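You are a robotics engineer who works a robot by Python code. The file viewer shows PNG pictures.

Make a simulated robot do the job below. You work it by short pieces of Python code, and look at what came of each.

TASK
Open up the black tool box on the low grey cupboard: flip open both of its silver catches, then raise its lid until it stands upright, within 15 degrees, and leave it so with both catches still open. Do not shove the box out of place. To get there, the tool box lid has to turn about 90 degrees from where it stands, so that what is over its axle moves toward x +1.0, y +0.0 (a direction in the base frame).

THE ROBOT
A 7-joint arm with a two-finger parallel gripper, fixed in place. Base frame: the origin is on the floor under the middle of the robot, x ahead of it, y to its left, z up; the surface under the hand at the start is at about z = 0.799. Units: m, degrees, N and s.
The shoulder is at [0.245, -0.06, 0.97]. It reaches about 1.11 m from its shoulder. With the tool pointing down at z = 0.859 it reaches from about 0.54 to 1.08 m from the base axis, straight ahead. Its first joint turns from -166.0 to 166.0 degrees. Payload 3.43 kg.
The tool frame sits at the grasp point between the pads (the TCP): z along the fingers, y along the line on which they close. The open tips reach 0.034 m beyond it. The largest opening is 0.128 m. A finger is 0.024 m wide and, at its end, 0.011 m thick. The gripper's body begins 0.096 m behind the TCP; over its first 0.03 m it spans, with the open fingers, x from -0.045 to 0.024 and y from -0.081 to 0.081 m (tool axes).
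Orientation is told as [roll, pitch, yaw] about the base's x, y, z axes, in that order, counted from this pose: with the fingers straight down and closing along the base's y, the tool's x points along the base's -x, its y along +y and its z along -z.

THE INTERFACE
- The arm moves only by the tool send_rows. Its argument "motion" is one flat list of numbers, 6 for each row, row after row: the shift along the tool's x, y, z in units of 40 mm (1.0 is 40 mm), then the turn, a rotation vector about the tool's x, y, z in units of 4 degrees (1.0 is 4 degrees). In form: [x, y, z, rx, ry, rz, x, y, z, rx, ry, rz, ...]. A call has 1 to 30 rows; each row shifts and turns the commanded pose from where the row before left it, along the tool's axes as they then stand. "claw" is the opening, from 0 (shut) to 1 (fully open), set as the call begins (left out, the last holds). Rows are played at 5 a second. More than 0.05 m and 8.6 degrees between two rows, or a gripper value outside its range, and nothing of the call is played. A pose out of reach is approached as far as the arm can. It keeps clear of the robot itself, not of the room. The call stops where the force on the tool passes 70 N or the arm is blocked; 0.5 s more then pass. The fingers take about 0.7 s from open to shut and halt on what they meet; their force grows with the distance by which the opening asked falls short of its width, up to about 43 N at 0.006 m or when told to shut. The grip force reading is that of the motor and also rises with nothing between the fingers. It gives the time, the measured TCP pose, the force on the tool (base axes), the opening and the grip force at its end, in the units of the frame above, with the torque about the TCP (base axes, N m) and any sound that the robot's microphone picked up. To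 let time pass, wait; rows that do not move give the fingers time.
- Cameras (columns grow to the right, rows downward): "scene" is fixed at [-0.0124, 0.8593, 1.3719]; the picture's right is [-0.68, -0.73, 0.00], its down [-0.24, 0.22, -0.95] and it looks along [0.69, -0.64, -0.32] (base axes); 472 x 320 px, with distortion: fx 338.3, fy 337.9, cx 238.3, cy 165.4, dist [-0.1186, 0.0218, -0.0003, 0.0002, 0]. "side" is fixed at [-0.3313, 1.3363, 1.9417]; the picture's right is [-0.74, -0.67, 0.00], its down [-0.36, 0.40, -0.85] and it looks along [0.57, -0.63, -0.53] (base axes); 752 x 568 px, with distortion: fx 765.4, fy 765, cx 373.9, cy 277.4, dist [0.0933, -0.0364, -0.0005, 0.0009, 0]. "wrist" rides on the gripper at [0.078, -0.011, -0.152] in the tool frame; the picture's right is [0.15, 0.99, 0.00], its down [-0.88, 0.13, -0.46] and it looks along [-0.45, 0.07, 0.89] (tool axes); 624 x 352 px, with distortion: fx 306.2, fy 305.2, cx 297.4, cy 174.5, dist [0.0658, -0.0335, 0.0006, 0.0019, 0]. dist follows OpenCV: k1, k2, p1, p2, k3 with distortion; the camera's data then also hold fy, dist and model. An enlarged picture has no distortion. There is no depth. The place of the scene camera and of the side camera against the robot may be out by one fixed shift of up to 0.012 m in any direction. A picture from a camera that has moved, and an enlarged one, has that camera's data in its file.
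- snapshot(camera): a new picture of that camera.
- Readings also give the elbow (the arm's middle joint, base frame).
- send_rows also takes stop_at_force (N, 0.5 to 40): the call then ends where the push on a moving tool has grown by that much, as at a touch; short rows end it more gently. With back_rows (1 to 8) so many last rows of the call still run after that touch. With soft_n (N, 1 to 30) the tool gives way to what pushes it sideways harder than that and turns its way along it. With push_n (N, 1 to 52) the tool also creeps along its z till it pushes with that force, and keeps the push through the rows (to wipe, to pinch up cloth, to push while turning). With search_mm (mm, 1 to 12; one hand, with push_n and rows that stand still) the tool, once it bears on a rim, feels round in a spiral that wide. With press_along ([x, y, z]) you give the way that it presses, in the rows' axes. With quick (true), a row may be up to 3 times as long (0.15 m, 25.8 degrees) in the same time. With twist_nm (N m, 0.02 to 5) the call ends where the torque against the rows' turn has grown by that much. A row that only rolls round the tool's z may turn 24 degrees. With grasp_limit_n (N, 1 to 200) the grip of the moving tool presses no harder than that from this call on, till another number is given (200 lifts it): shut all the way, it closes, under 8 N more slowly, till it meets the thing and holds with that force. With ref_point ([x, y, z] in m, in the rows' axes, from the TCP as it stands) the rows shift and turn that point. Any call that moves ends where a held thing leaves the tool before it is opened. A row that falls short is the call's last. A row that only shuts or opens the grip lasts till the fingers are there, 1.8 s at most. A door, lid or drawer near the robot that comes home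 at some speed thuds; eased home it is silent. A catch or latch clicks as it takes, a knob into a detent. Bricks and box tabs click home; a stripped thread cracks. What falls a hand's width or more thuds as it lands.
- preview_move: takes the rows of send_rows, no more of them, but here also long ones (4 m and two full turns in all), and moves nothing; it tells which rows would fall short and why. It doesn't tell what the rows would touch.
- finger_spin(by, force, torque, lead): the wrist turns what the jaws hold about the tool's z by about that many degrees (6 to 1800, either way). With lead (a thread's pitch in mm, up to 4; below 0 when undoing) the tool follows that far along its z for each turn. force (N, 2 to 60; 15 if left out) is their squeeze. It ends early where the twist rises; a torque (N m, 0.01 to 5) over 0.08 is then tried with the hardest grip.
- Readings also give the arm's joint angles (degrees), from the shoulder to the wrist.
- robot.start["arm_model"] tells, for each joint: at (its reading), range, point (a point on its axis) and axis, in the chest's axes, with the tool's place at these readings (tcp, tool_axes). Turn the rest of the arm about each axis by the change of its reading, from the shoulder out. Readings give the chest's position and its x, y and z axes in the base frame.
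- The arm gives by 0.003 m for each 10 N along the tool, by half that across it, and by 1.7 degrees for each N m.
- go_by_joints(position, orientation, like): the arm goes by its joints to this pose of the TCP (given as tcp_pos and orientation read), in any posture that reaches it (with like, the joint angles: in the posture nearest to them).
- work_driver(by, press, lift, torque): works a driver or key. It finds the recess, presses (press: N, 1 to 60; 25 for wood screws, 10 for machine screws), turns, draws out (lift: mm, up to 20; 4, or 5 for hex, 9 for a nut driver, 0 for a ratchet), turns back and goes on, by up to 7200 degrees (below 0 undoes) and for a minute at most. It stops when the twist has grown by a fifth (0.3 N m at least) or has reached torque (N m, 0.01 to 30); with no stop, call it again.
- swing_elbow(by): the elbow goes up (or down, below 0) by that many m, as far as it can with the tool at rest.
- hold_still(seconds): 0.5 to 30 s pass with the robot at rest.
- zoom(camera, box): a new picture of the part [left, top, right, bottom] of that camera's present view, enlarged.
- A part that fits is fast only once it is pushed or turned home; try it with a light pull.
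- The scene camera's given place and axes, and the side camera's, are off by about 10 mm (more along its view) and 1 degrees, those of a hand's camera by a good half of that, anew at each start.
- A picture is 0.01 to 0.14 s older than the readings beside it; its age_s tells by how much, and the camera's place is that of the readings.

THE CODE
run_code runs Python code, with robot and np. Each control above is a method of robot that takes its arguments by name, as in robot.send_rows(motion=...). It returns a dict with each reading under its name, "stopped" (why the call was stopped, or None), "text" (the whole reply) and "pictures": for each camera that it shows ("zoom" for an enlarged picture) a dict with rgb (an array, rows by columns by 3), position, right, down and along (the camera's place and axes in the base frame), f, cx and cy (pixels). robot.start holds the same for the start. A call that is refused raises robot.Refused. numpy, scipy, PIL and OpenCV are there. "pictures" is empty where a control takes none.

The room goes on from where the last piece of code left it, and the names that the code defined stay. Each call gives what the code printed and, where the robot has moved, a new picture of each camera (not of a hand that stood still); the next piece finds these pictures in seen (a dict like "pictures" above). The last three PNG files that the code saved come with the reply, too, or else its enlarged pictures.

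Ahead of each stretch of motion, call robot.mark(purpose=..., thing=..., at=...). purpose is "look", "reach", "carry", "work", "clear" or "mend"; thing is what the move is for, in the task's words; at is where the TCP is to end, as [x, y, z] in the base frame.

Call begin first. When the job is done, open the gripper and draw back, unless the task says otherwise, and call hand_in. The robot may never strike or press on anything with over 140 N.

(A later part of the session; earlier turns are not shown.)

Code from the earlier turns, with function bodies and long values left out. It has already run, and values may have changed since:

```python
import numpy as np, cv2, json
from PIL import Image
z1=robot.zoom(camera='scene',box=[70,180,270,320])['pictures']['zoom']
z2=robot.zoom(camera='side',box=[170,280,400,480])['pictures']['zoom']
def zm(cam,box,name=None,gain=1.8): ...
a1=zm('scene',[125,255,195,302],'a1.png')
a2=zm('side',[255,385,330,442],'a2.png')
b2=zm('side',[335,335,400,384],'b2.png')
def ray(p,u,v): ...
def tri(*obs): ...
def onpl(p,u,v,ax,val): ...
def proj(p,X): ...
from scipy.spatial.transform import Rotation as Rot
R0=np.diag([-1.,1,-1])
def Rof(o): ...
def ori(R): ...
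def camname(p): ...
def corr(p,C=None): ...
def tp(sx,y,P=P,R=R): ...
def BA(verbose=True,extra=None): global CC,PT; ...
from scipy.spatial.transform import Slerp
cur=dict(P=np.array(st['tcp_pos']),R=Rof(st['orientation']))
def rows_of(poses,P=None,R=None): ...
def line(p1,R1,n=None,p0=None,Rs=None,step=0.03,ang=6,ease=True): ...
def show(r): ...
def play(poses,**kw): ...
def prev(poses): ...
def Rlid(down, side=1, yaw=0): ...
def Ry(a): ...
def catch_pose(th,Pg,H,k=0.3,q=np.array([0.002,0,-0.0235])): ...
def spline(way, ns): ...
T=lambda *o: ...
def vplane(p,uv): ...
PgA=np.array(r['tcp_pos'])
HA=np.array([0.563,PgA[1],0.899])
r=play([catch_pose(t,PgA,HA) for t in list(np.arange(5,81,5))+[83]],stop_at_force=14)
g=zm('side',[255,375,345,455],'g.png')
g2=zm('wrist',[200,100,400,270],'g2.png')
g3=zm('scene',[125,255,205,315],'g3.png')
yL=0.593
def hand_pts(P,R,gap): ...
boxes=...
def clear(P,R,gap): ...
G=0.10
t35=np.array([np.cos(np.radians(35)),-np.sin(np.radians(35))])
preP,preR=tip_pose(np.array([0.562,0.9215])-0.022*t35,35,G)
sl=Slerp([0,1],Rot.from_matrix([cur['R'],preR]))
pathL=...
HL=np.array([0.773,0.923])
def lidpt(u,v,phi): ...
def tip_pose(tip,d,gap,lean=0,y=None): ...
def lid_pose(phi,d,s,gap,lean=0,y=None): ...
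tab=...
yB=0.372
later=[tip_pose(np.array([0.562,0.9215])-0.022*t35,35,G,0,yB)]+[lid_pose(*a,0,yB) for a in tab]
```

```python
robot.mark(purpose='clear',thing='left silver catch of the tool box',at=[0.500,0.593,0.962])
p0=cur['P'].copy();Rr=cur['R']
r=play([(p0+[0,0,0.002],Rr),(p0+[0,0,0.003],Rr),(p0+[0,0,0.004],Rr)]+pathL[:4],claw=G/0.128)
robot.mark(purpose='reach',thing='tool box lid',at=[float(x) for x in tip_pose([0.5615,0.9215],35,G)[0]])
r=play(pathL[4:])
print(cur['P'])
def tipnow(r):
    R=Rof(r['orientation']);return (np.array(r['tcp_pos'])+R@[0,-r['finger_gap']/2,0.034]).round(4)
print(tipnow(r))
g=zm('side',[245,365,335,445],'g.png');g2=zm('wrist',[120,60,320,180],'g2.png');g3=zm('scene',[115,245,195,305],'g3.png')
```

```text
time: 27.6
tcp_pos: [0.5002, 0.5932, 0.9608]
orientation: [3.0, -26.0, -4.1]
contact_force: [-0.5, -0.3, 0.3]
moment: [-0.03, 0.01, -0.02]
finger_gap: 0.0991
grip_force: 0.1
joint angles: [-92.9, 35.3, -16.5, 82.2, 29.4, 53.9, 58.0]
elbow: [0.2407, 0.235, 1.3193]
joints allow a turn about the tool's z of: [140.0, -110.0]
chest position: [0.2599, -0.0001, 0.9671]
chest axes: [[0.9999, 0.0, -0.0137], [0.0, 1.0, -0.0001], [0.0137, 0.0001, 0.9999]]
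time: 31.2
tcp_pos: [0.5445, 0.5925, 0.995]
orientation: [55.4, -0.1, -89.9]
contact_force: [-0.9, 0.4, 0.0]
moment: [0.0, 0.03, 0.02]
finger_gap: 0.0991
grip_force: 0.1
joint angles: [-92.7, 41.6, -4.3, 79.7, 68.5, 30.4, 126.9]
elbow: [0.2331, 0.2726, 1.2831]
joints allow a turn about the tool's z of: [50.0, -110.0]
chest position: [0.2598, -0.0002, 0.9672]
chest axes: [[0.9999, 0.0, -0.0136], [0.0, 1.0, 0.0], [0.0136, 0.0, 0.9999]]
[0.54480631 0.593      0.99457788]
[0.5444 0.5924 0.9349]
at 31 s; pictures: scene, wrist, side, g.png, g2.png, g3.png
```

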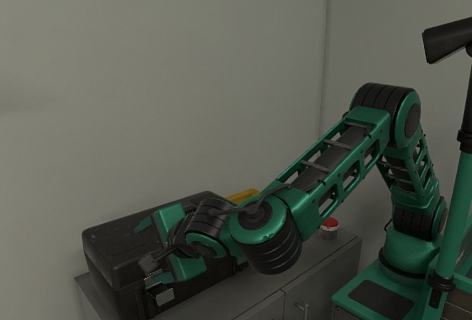

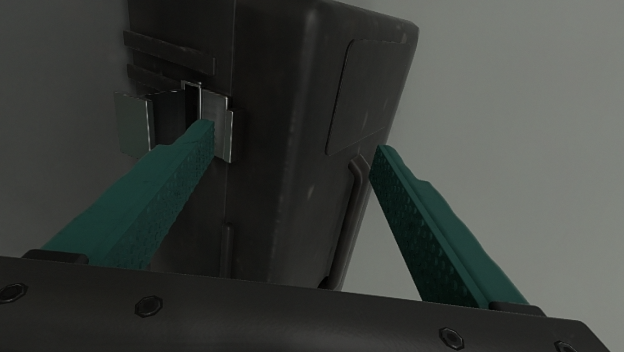

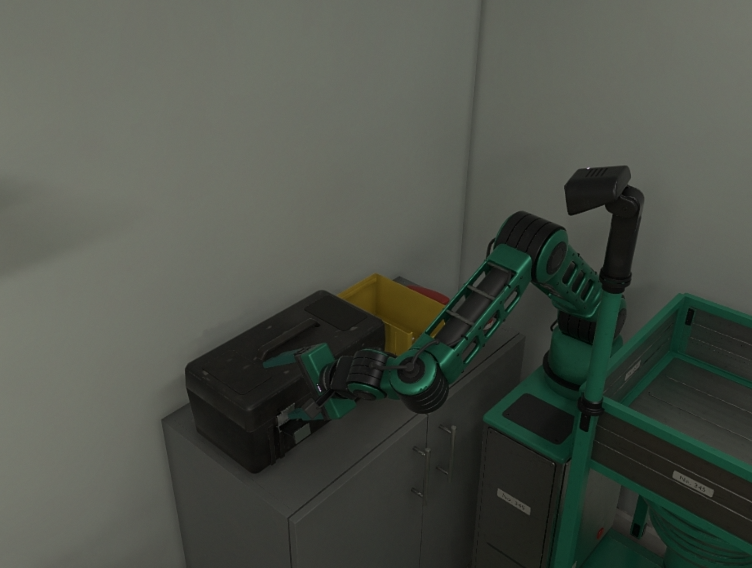

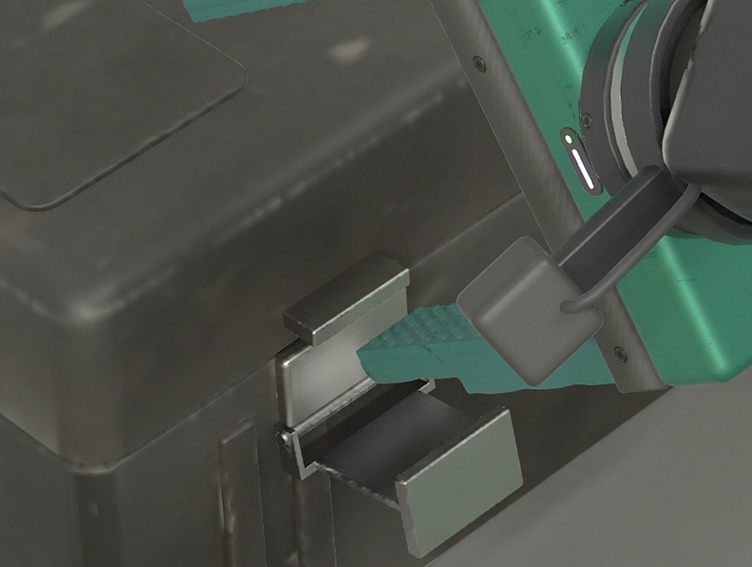

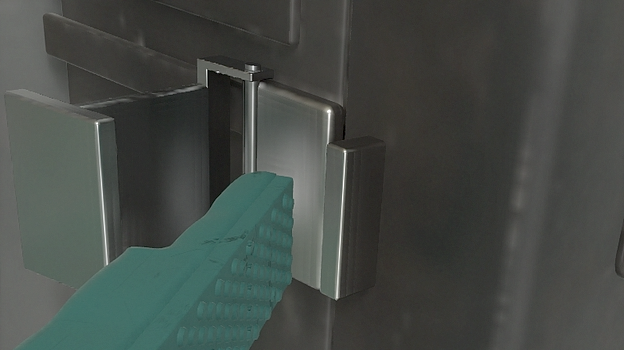

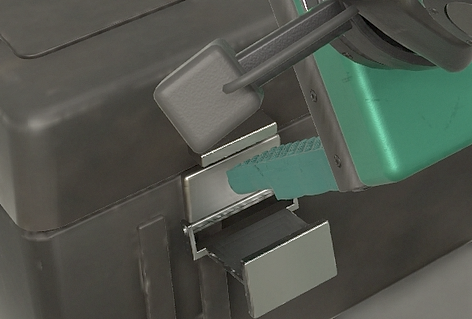

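```python
print('tip +y corner',T((g2,293,177),(g,358,351),(g3,227,173)))
print('keeper front bot +y',T((g2,329,143),(g,314,347),(g3,202,169)))
print('keeper back top +y',T((g2,385,140),(g,284,314)))
print('plate front top +y',T((g2,332,108),(g,284,359),(g3,186,177)))
print('catch hook',T((g2,112,117),(g,397,477),(g3,240,263)))
print('catch top back',T((g2,97,121),(g,406,484),(g3,246,265)),'front',T((g2,5,92),(g,417,558),(g3,254,319)))
```

```text
tip +y corner (array([0.5498, 0.6026, 0.9281]), [0.0027, 0.0016, 0.0019])
keeper front bot +y (array([0.5616, 0.6081, 0.9264]), [0.0029, 0.0016, 0.002])
keeper back top +y (array([0.5698, 0.6097, 0.9358]), [0.0022, 0.0022])
plate front top +y (array([0.5692, 0.6127, 0.9198]), [0.0021, 0.0012, 0.0016])
catch hook (array([0.5303, 0.6089, 0.897 ]), [0.0016, 0.0016, 0.0023])
catch top back (array([0.5273, 0.6082, 0.8966]), [0.0014, 0.0016, 0.0017]) front (array([0.5233, 0.6086, 0.8714]), [0.0015, 0.0009, 0.0019])
at 31 s; pictures: none, as the robot has not moved
```

```python
for p,tpx,kpx,ppx in ((g2,(293,177),(329,143),(332,108)),(g,(358,351),(314,347),(284,359)),(g3,(227,173),(202,169),(186,177))):
    a=onpl(corr(p),*tpx,1,0.6044);b=onpl(corr(p),*kpx,1,0.6107);c=onpl(corr(p),*ppx,1,0.615);print(a,b,(b-a).round(4),(c-a).round(4))
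```

```text
[0.5454 0.6044 0.9363] [0.5535 0.6107 0.9378] [0.0081 0.0063 0.0015] [ 0.0161  0.0106 -0.0062]
[0.5459 0.6044 0.9303] [0.5569 0.6107 0.9293] [ 0.011   0.0063 -0.001 ] [ 0.0191  0.0106 -0.0074]
[0.5493 0.6044 0.9275] [0.5596 0.6107 0.9268] [ 0.0103  0.0063 -0.0007] [ 0.0177  0.0106 -0.0068]
at 31 s; pictures: none, as the robot has not moved
```

```python
OFF=np.array([-0.001,0,0.002])
def LP(*a,**k):
    p,Rr=lid_pose(*a,**k);return p+OFF,Rr
ins=[tip_pose(np.array([0.544,0.9341])+f*np.array([0.0162,-0.0108]),35,G) for f in (0.25,0.5,0.75,1)]
r=play(ins,stop_at_force=5);print(tipnow(r))
assert not r['stopped']
robot.mark(purpose='work',thing='tool box lid',at=[float(x) for x in LP(90,68,0.04,0.07,24)[0]])
r=play([LP(0,35,-0.006,G),LP(1,36,-0.005,G),LP(2.2,37.2,-0.004,G),LP(3.5,38.5,-0.0035,G),LP(5,40,-0.003,G),LP(6.5,41.5,-0.003,G),LP(8,43,-0.003,G)],stop_at_force=14);print(tipnow(r))
g=zm('side',[245,355,335,435],'g.png');g2=zm('wrist',[120,70,320,190],'g2.png');g3=zm('scene',[115,240,195,300],'g3.png')
```

```text
time: 32.8
tcp_pos: [0.5609, 0.593, 0.9828]
orientation: [55.3, -0.2, -89.8]
contact_force: [-1.4, -0.8, -0.6]
moment: [0.01, 0.04, 0.0]
finger_gap: 0.0992
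grip_force: 0.5
joint angles: [-90.9, 42.1, -3.9, 80.3, 66.8, 29.2, 127.6]
elbow: [0.2416, 0.2779, 1.2794]
joints allow a turn about the tool's z of: [50.0, -130.0]
chest position: [0.2598, -0.0002, 0.9672]
chest axes: [[0.9999, 0.0, -0.0136], [0.0, 1.0, -0.0001], [0.0136, 0.0001, 0.9999]]
[0.5606 0.5928 0.9227]
time: 34.9
tcp_pos: [0.5763, 0.5937, 1.0138]
orientation: [47.2, 0.1, -90.1]
contact_force: [-2.9, 0.9, -3.3]
moment: [0.02, 0.11, 0.01]
finger_gap: 0.0999
grip_force: 1.3
joint angles: [-87.3, 39.5, -3.5, 74.8, 63.8, 37.6, 121.3]
elbow: [0.2648, 0.2614, 1.2956]
joints allow a turn about the tool's z of: [60.0, -150.0]
chest position: [0.2598, -0.0001, 0.9672]
chest axes: [[0.9999, 0.0, -0.0136], [0.0, 1.0, -0.0002], [0.0136, 0.0002, 0.9999]]
[0.5673 0.5938 0.954 ]
at 35 s; pictures: scene, wrist, side, g.png, g2.png, g3.png
```

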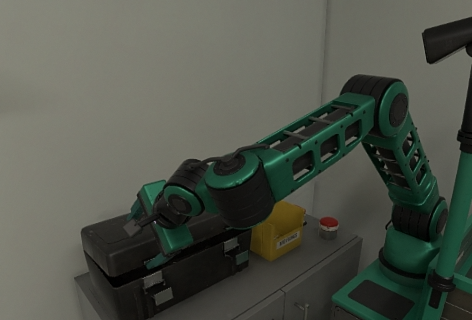

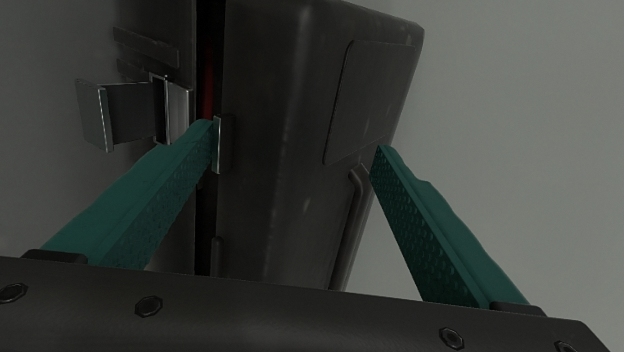

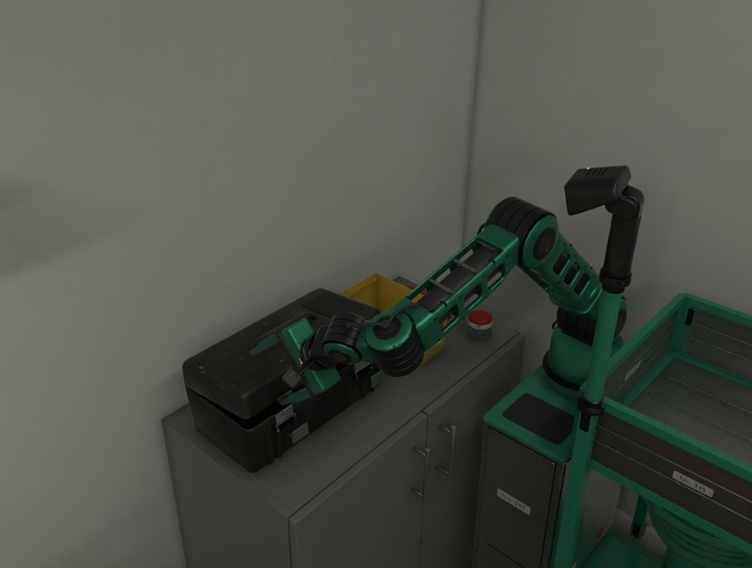

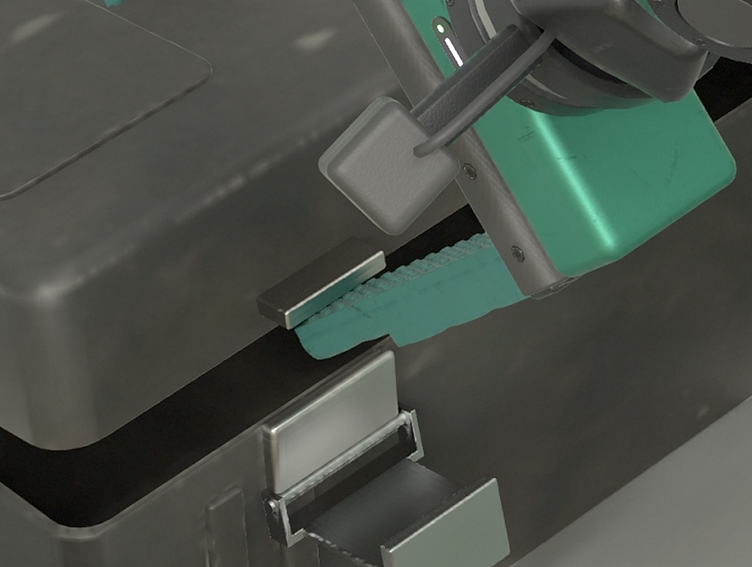

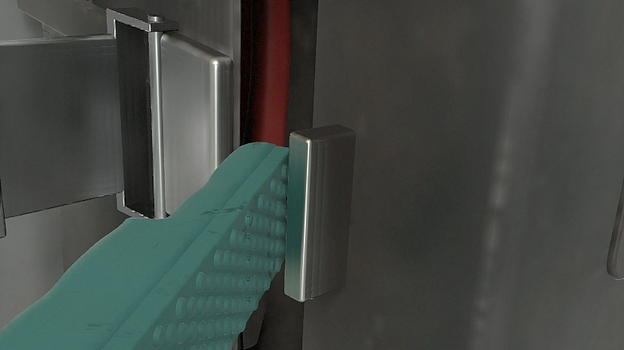

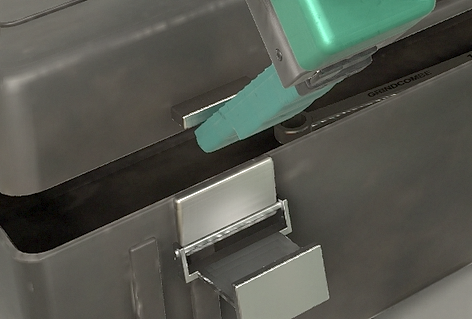

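```python
tab=[(10,46,0,0),(12,48,0.004,0),(14,49.5,0.008,0),(16.5,50,0.012,0),(19,50,0.016,0.3),(22,50,0.02,1),(25,50,0.023,2),(28,50,0.026,3),(31,50,0.028,4),(34,50,0.030,5),(37,50,0.032,6),(40,50,0.033,7)]
r=play([LP(a,d,s,G,l) for a,d,s,l in tab],stop_at_force=8);print(tipnow(r))
g=zm('side',[160,260,400,480],'g.png');g2=zm('wrist',[100,40,460,243],'g2.png');g3=zm('scene',[60,150,280,320],'g3.png')
```

```text
time: 39.7
tcp_pos: [0.652, 0.5882, 1.0898]
orientation: [40.3, 5.4, -85.9]
contact_force: [-3.1, -1.8, -0.2]
moment: [-0.06, 0.13, -0.01]
finger_gap: 0.0999
grip_force: 1.5
joint angles: [-76.4, 33.6, -1.3, 69.1, 53.2, 42.7, 114.3]
elbow: [0.3133, 0.2186, 1.3273]
joints allow a turn about the tool's z of: [70.0, -360.0]
chest position: [0.2598, -0.0002, 0.9672]
chest axes: [[0.9999, 0.0, -0.0136], [0.0, 1.0, 0.0], [0.0136, 0.0, 0.9999]]
[0.6355 0.5925 1.0318]
at 40 s; pictures: scene, wrist, side, g.png, g2.png, g3.png
```

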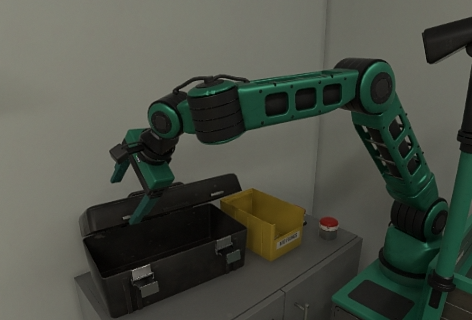

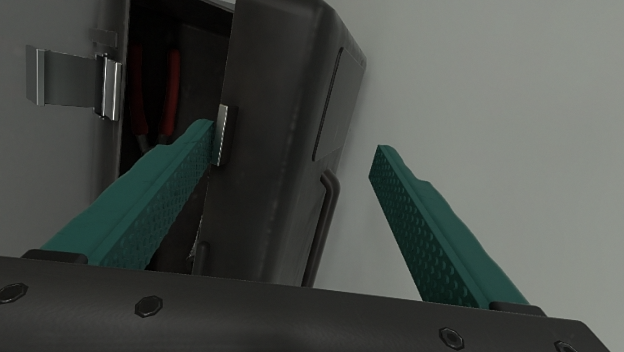

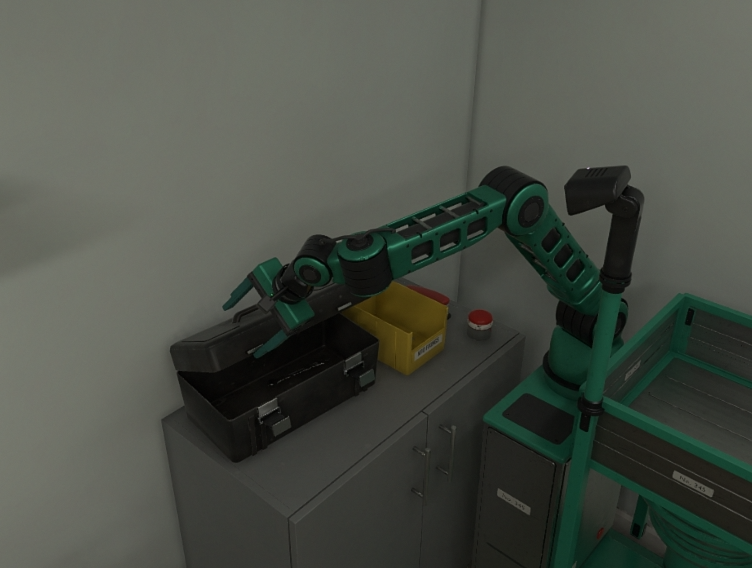

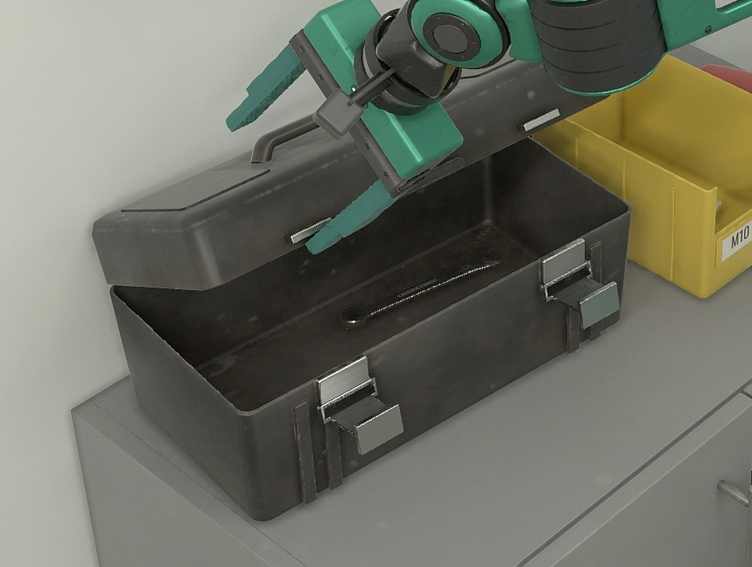

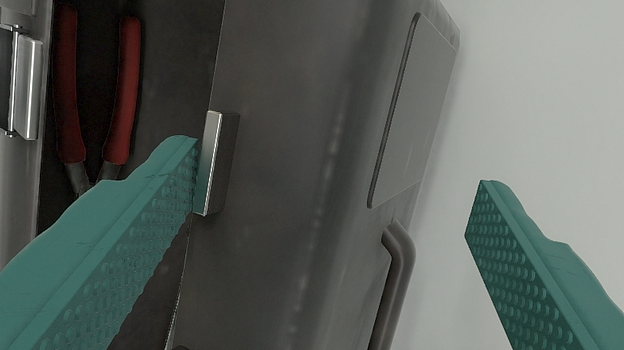

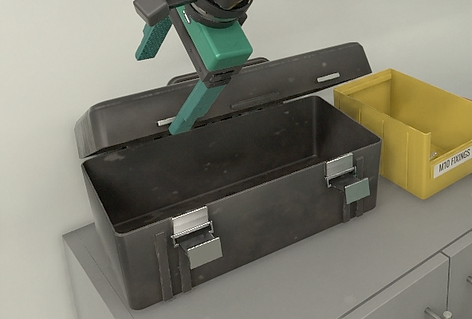

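```python
n1=zm('side',[240,385,310,438],'n1.png');n2=zm('side',[330,342,395,391],'n2.png');n3=zm('wrist',[160,90,300,169],'n3.png')
n4=zm('scene',[115,258,175,299]);n5=zm('scene',[200,230,260,271]);n6=zm('side',[230,325,290,370]);n7=zm('scene',[110,200,160,234])
```

```text
at 40 s; pictures: n1.png, n2.png, n3.png
```

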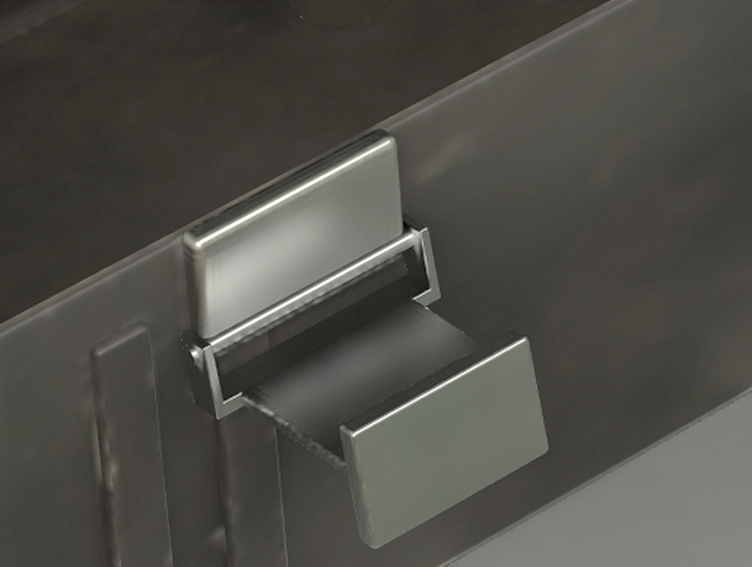

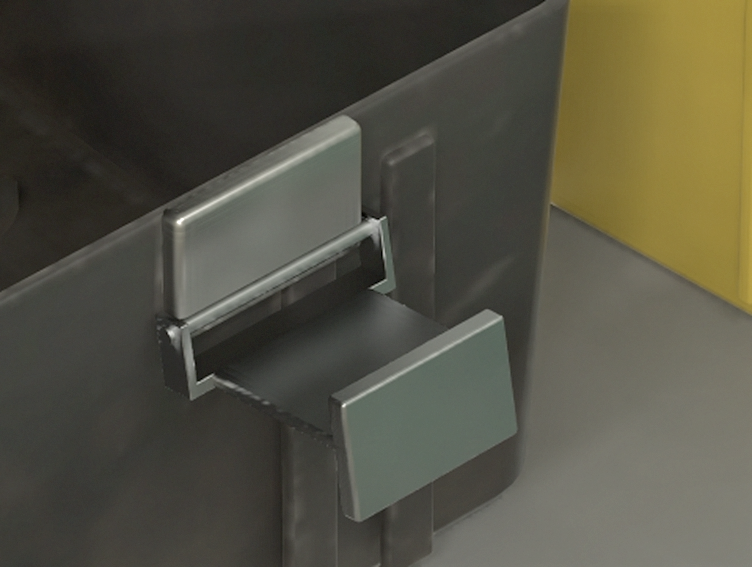

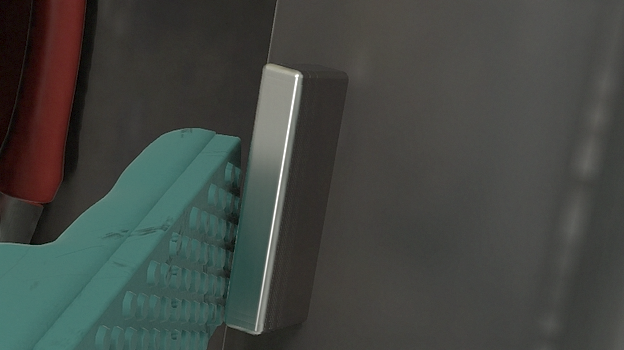

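```python
def sv(z,name):
    Image.fromarray(np.clip((z['rgb']/255.0)**0.7*255*1.2,0,255).astype(np.uint8)).save(name)
sv(n4,'n4.png');sv(n6,'n6.png');sv(n7,'n7.png')
```

```text
at 40 s; pictures: n4.png, n6.png, n7.png
```

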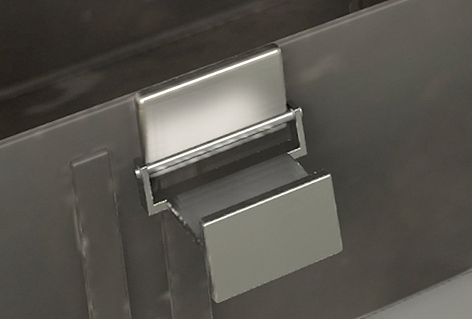

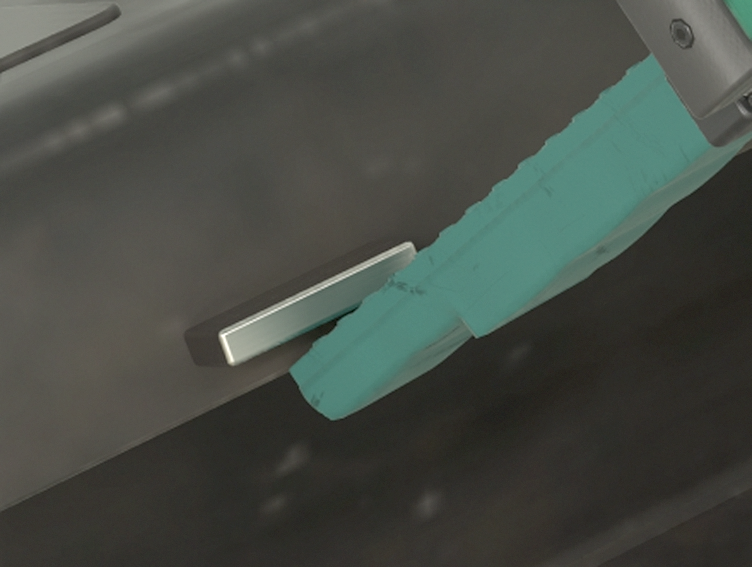

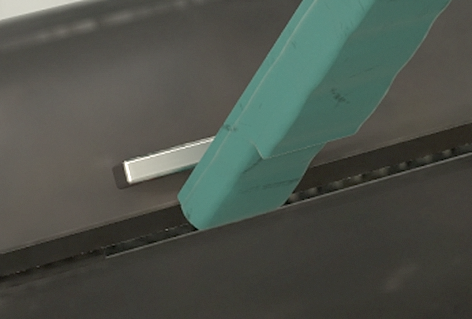

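```python
zp=0.8985
A0=onpl(corr(a2),222,414,2,zp);B0=onpl(corr(b2),232,439,2,zp)
A1=onpl(corr(n1),193,356,2,zp);B1=onpl(corr(n2),170,335,2,zp)
print(A0,A1,A1-A0);print(B0,B1,B1-B0)
print('scene',onpl(corr(n4),137,174,2,zp)-onpl(corr(a1),140,226,2,zp))
def boxmove(A1,B1):
    ang=np.arctan2(*(A1-B1)[[1,0]])-np.arctan2(*(A0-B0)[[1,0]])
    Rz=Rot.from_euler('z',ang).as_matrix();tt=(A1+B1)/2-Rz@(A0+B0)/2
    c=np.array([0.671,0.481,zp]);print('yaw',np.degrees(ang).round(2),'centre shift',(Rz@c+tt-c).round(4));return Rz,tt
Rz,tt=boxmove(A1,B1)
print('pivot',np.linalg.solve((np.eye(3)-Rz)[:2,:2],tt[:2]))
kk=T((n3,265,65),(n6,232,366),(n7,128,184));print('keeper front bot +y',kk,Rz.T@(kk[0]-tt))
kk2=T((n6,232,366),(n7,128,184));print(kk2,Rz.T@(kk2[0]-tt))
tq=T((n3,240,137),(n6,289,371),(n7,178,197));print('tip',tq,T((n6,289,371),(n7,178,197)))
Rn=Rof(r['orientation']);print('FK tip corner',np.array(r['tcp_pos'])+Rn@[0.012,-0.05,0.034],np.array(r['tcp_pos'])+Rn@[-0.012,-0.05,0.034])
for ph in (28,30,32,34): print(ph,lidpt(-0.012,0.006,ph),lidpt(0,0,ph))
```

```text
[0.5627 0.6191 0.8985] [0.6088 0.6285 0.8985] [0.0461 0.0094 0.    ]
[0.5628 0.3951 0.8985] [0.5839 0.4052 0.8985] [0.0211 0.0101 0.    ]
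scene [0.0461 0.0103 0.    ]
yaw -6.39 centre shift [ 0.03   -0.0021  0.    ]
pivot [0.66690581 0.21093344]
keeper front bot +y (array([0.6384, 0.6146, 1.0365]), [0.0014, 0.0012, 0.0019]) [0.59366265 0.60892177 1.0365    ]
(array([0.6315, 0.6189, 1.0412]), [0.0003, 0.0003]) [0.58632705 0.61242734 1.0412    ]
tip (array([0.6396, 0.6028, 1.0283]), [0.0013, 0.0011, 0.0016]) (array([0.6334, 0.6068, 1.0326]), [0.0001, 0.0001])
FK tip corner [0.63465252 0.60443169 1.03291769] [0.63636084 0.58059936 1.03065909]
28 [0.58533489 1.03014502] [0.59311343 1.01921367]
30 [0.58918851 1.03662917] [0.59658082 1.02543301]
32 [0.59326609 1.04297487] [0.60026315 1.03152755]
34 [0.59756264 1.04917441] [0.60415593 1.03748987]
at 40 s; pictures: none, as the robot has not moved
```

```python
def onbox(p,u,v,ax,val,Rz_=None,tt_=None):
    Rz_=Rz if Rz_ is None else Rz_;tt_=tt if tt_ is None else tt_
    o,d=ray(corr(p),u,v);o=Rz_.T@(o-tt_);d=Rz_.T@d
    return (o+d*(val-o[ax])/d[ax]).round(4)
print('K +y',onbox(n6,232,366,1,0.6107),onbox(n7,128,184,1,0.6107),onbox(n3,265,65,1,0.6107))
print('K top +y',onbox(n6,221,333,1,0.6107),'top -y',onbox(n6,412,242,1,0.5747))
print('K back bot +y',onbox(n6,194,366,1,0.6107))
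print('rim line',onbox(n6,197,417,1,0.6107),onbox(n6,215,408,1,0.6107))
print('tip',onpl(corr(n6),289,371,1,0.6044),onpl(corr(n7),178,197,1,0.6044),onpl(corr(n3),240,137,1,0.6044))
print('handle top (start)',T((z1,205,84),(z2,335,180)),onpl(corr(z2),380,148,0,0.68),onpl(corr(z1),245,66,0,0.68))
o1=zm('side',[160,335,230,388],'o1.png');o2=zm('side',[320,285,390,338],'o2.png');o3=zm('scene',[70,195,150,249],'o3.png')
rr=robot.hold_still(seconds=0.5);print(rr['text'])
```

```text
K +y [0.589  0.6107 1.0391] [0.5942 0.6107 1.037 ] [0.5803 0.6107 1.0608]
K top +y [0.5913 0.6107 1.0442] top -y [0.5925 0.5747 1.0431]
K back bot +y [0.6005 0.6107 1.0325]
rim line [0.6012 0.6107 1.0222] [0.5955 0.6107 1.0273]
tip [0.6364 0.6044 1.0298] [0.6397 0.6044 1.0291] [0.6337 0.6044 1.04  ]
handle top (start) (array([0.6685, 0.5331, 1.0004]), [0.0009, 0.0009]) [0.68   0.4786 0.9949] [0.68   0.4755 0.9989]
time: 40.2
tcp_pos: [0.6522, 0.5883, 1.09]
orientation: [40.3, 5.3, -85.9]
contact_force: [-1.8, -1.3, -0.1]
mean force: [-2.82, -0.87, -0.69]
moment: [-0.04, 0.1, 0.0]
finger_gap: 0.0999
grip_force: 1.0
joint angles: [-76.4, 33.6, -1.4, 69.0, 53.3, 42.8, 114.2]
elbow: [0.3168, 0.2216, 1.3246]
chest position: [0.2598, -0.0002, 0.9672]
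chest axes: [[0.9999, 0.0, -0.0136], [0.0, 1.0, 0.0], [0.0136, 0.0, 0.9999]]
at 40 s; pictures: scene, wrist, side, o1.png, o2.png, o3.png
```

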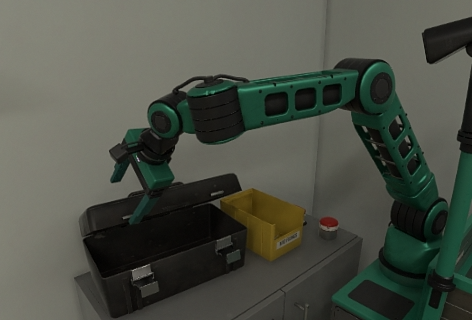

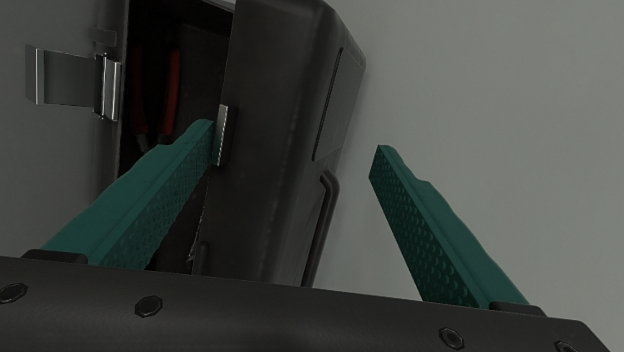

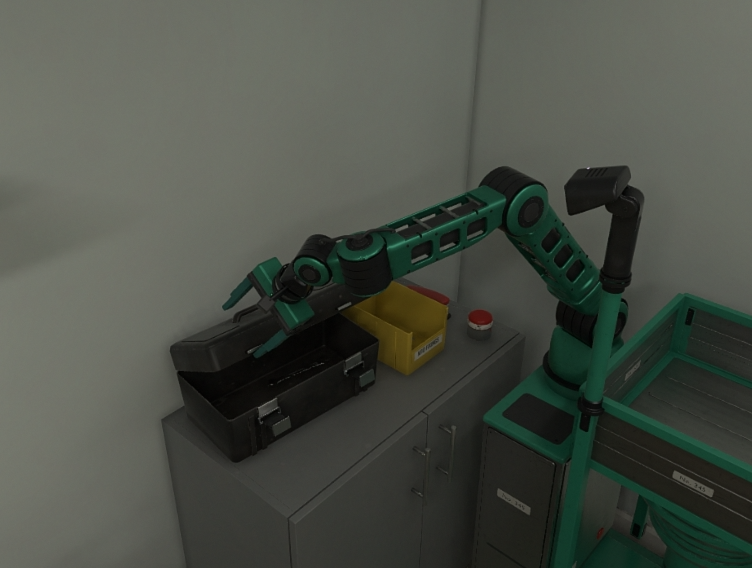

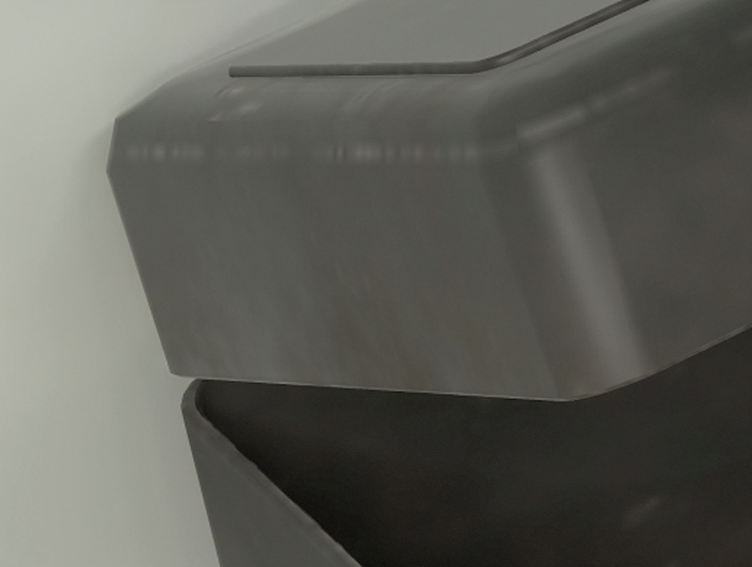

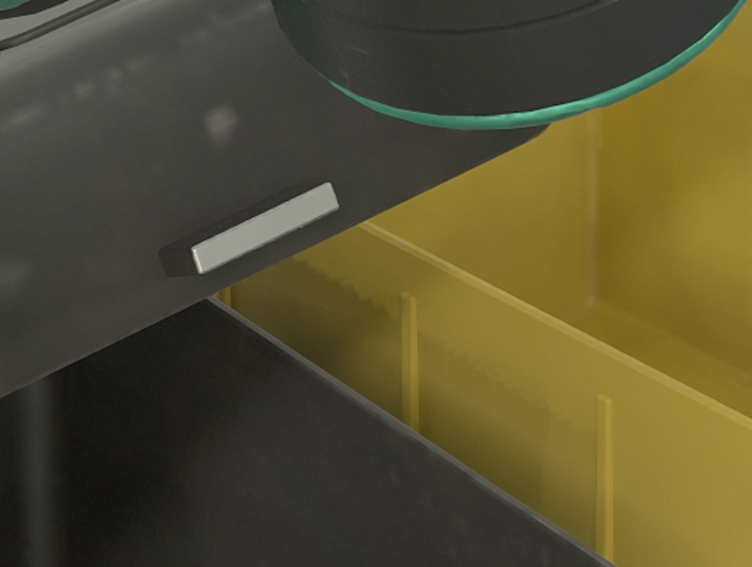

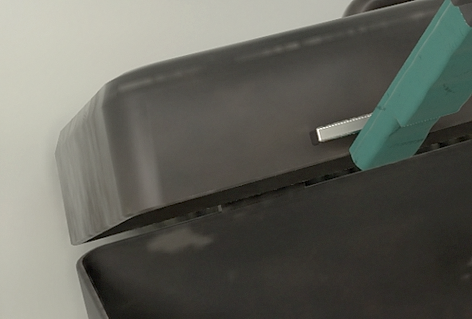

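```python
Cc=cur['P']+cur['R']@np.array([-0.012,-G/2,0.034]);print(Cc)
def corner_pose(C,d,gap,lean,Rz_=np.eye(3)):
    R=Rz_@Rlid(d,1)@Ry(lean);return np.array(C)-R@np.array([-0.012,-gap/2,0.034]),R
ul=Rz@np.array([np.cos(np.radians(30)),0,-np.sin(np.radians(30))])
C1=Cc-0.001*ul
Rt=corner_pose(C1,24,G,11,Rz)[1]
sl=Slerp([0,1],Rot.from_matrix([cur['R'],Rt]))
ts=np.arange(1,10)/9;ts=np.clip(0.4*ts+0.6*(3*ts**2-2*ts**3),0,1)
rot=[(Cc+(C1-Cc)*t-sl(t).as_matrix()@np.array([-0.012,-G/2,0.034]),sl(t).as_matrix()) for t in ts]
Cb=Rz.T@(C1-tt);print('corner, box back in place',Cb)
Hf=np.array([0.773,Cb[1],0.926])
def arcC(dphi,C=None): 
    C=Cb if C is None else C
    return Hf+Ry(dphi)@(C-Hf)
fut=[corner_pose(C1,28,0.0055,11,Rz),corner_pose(Cb,29,0.0055,11)]+[corner_pose(arcC(p-30),d,0.0055,l) for p,d,l in ((45,44,11),(60,58,12),(75,68,16),(90,76,20),(97,80,22))]
prev(rot+fut)
```

```text
[0.63820035 0.58108945 1.03011194]
corner, box back in place [0.5963268  0.57559708 1.03061194]
every row is in reach
at 40 s; pictures: scene, wrist, side
```

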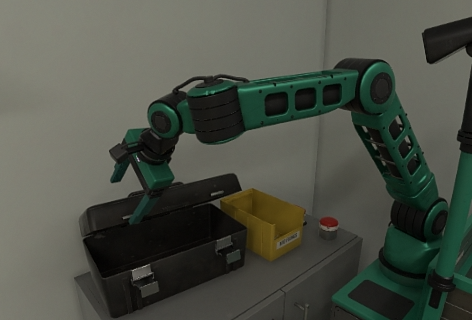

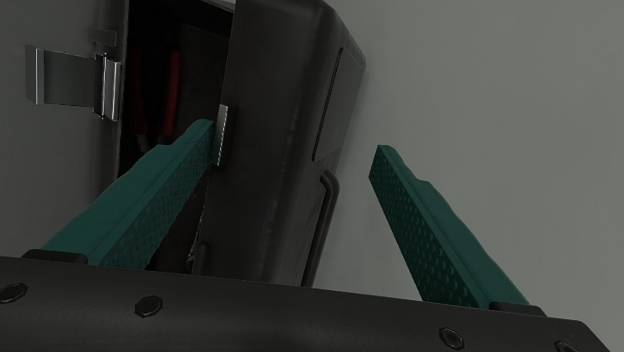

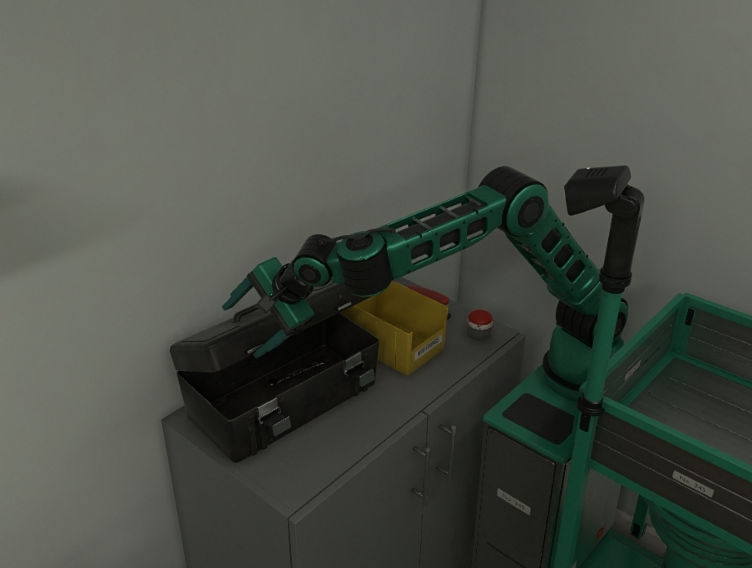

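```python
C1=Cc-0.0018*ul
rot=[(Cc+(C1-Cc)*t-sl(t).as_matrix()@np.array([-0.012,-G/2,0.034]),sl(t).as_matrix()) for t in ts]
Cb=Rz.T@(C1-tt)
def cornow(r): return (np.array(r['tcp_pos'])+Rof(r['orientation'])@[-0.012,-r['finger_gap']/2,0.034]).round(4)
robot.mark(purpose='mend',thing='tool box, slid back: pinch its lid to draw it to its place',at=[float(x) for x in corner_pose(C1,28,0.0055,11,Rz)[0]])
r=play(rot,stop_at_force=8);print(cornow(r),C1)
g=zm('side',[225,315,305,375],'g.png');g2=zm('wrist',[160,60,420,207],'g2.png')
```

```text
time: 42.5
tcp_pos: [0.623, 0.5883, 1.0913]
orientation: [66.8, 4.7, -86.4]
contact_force: [-0.2, 0.7, -1.3]
moment: [0.07, 0.05, -0.01]
finger_gap: 0.0998
grip_force: 1.0
joint angles: [-89.5, 36.5, -7.5, 80.8, 66.6, 18.0, 123.9]
elbow: [0.2538, 0.2461, 1.3139]
joints allow a turn about the tool's z of: [50.0, -160.0]
chest position: [0.2598, -0.0002, 0.9672]
chest axes: [[0.9999, 0.0, -0.0136], [0.0, 1.0, -0.0001], [0.0136, 0.0001, 0.9999]]
[0.635  0.5819 1.0313] [0.63665119 0.58126289 1.03101194]
at 43 s; pictures: scene, wrist, side, g.png, g2.png
```

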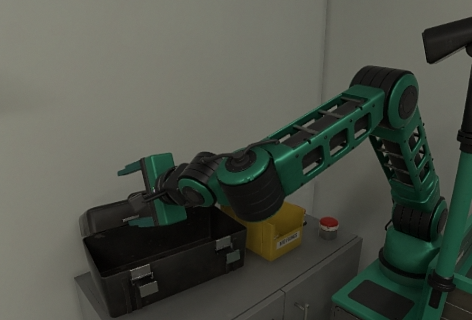

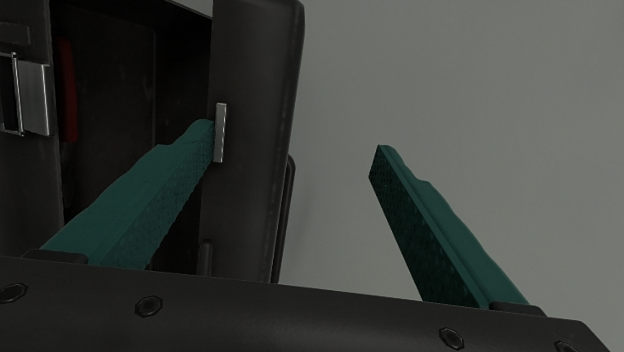

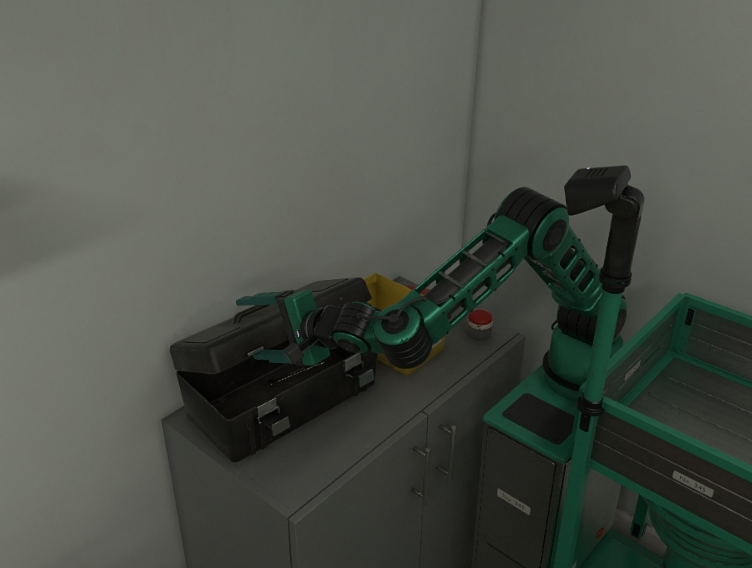

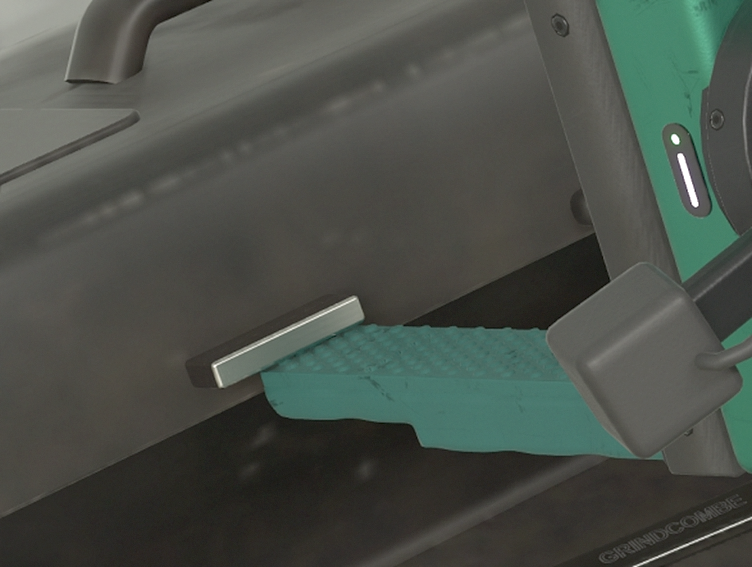

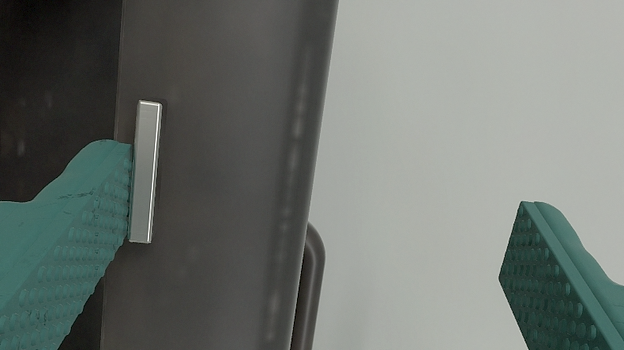

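```python
g0=G
for g1 in (0.070,0.042,0.016):
    rows=[corner_pose(C1,24,g0+(g1-g0)*f,11,Rz) for f in (0.15,0.6,1)]
    r=robot.send_rows(motion=rows_of(rows),claw=g1/0.128);cur['P'],cur['R']=rows[-1]
    print(r['stopped'],r['time'],cornow(r),r['finger_gap'],r['grip_force'],r['contact_force'])
    g0=g1
    if r['stopped'] or abs(r['finger_gap']-g1)>0.004: break
g=zm('side',[225,315,305,375],'g.png');g2=zm('wrist',[200,80,400,193],'g2.png')
```

```text
None 43.6 [0.6328 0.5814 1.0196] 0.0914 1.3 [-1.3, 0.6, -2.5]
at 44 s; pictures: scene, wrist, side, g.png, g2.png
```

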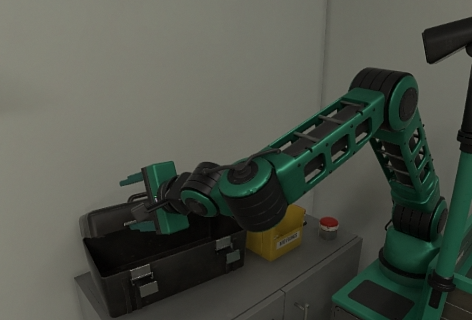

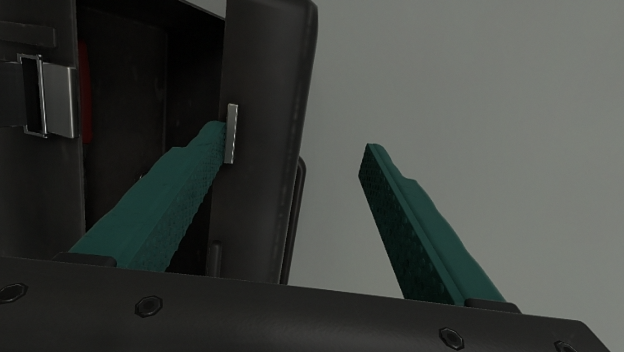

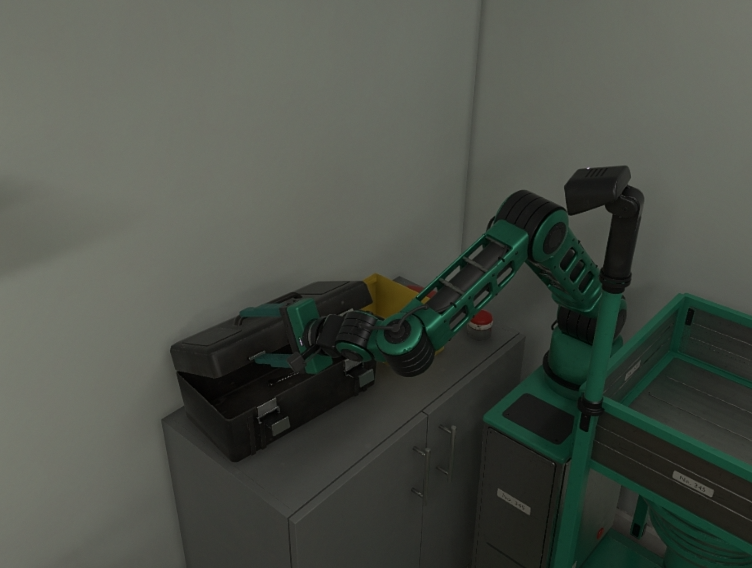

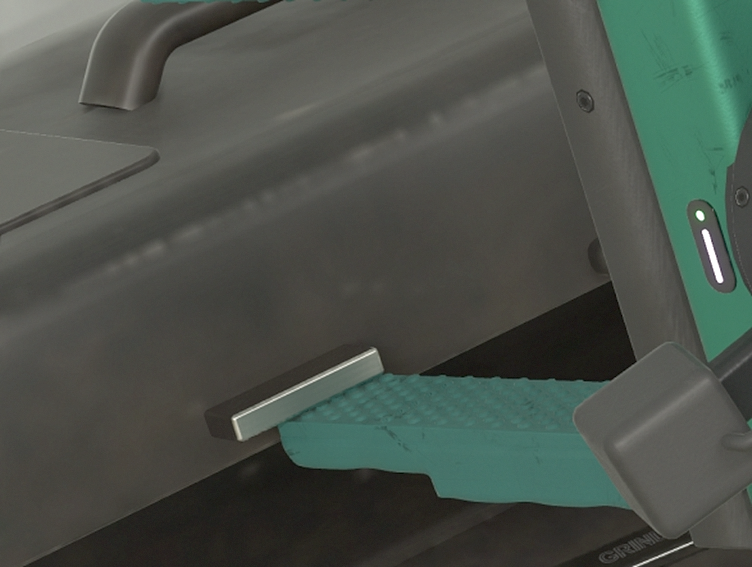

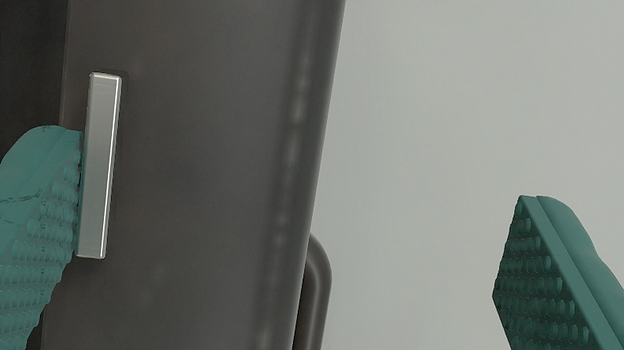

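```python
r=robot.hold_still(seconds=0.6);print(r['text']);print(cornow(r))
```

```text
time: 45.3
tcp_pos: [0.6191, 0.588, 1.0761]
orientation: [66.5, 4.7, -86.3]
contact_force: [0.0, 1.0, -1.4]
mean force: [-0.52, 0.58, -1.72]
moment: [0.0, 0.07, 0.04]
finger_gap: 0.0719
grip_force: 1.1
joint angles: [-89.6, 37.0, -6.8, 81.9, 66.8, 17.7, 125.5]
elbow: [0.2491, 0.2468, 1.3066]
chest position: [0.2598, -0.0001, 0.9672]
chest axes: [[0.9999, 0.0, -0.0137], [0.0, 1.0, -0.0001], [0.0137, 0.0001, 0.9999]]
[0.6364 0.581  1.0287]
at 45 s; pictures: scene, wrist, side
```

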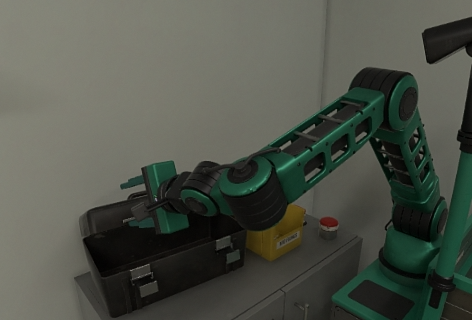

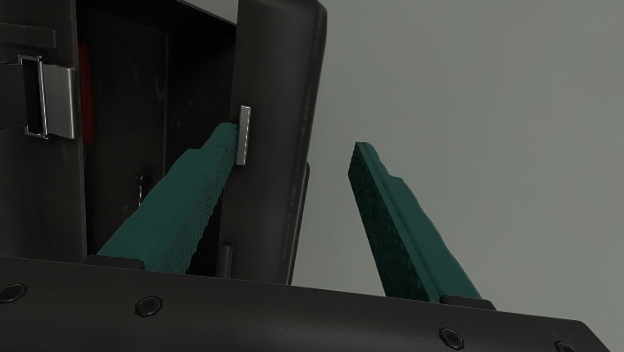

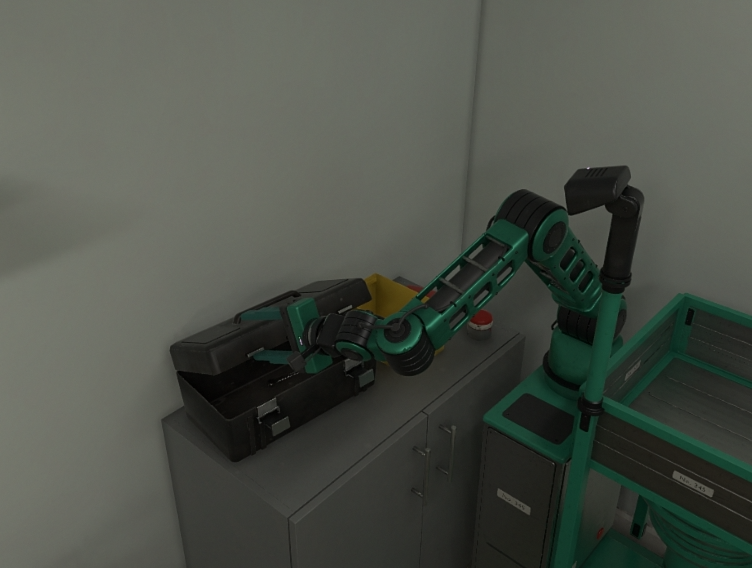

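```python
g0=0.070
for g1 in (0.042,0.015):
    rows=[corner_pose(C1,24,g0+(g1-g0)*f,11,Rz) for f in (0,0.0,0.1,0.3,0.5,0.7,0.88,1)]
    r=robot.send_rows(motion=rows_of(rows),claw=g1/0.128);cur['P'],cur['R']=rows[-1]
    print(r['stopped'],r['time'],cornow(r),r['finger_gap'],r['grip_force'],r['contact_force'])
    g0=g1
    if r['stopped'] or abs(r['finger_gap']-g1)>0.006: break
g=zm('side',[225,315,305,375],'g.png');g2=zm('wrist',[200,80,400,193],'g2.png');g3=zm('scene',[100,190,170,238],'g3.png')
```

```text
None 49.5 [0.6374 0.5822 1.0301] 0.0416 0.7 [-0.5, 0.2, -2.0]
None 53.3 [0.6356 0.5806 1.0306] 0.0166 1.0 [-1.4, 1.7, -1.9]
at 53 s; pictures: scene, wrist, side, g.png, g2.png, g3.png
```

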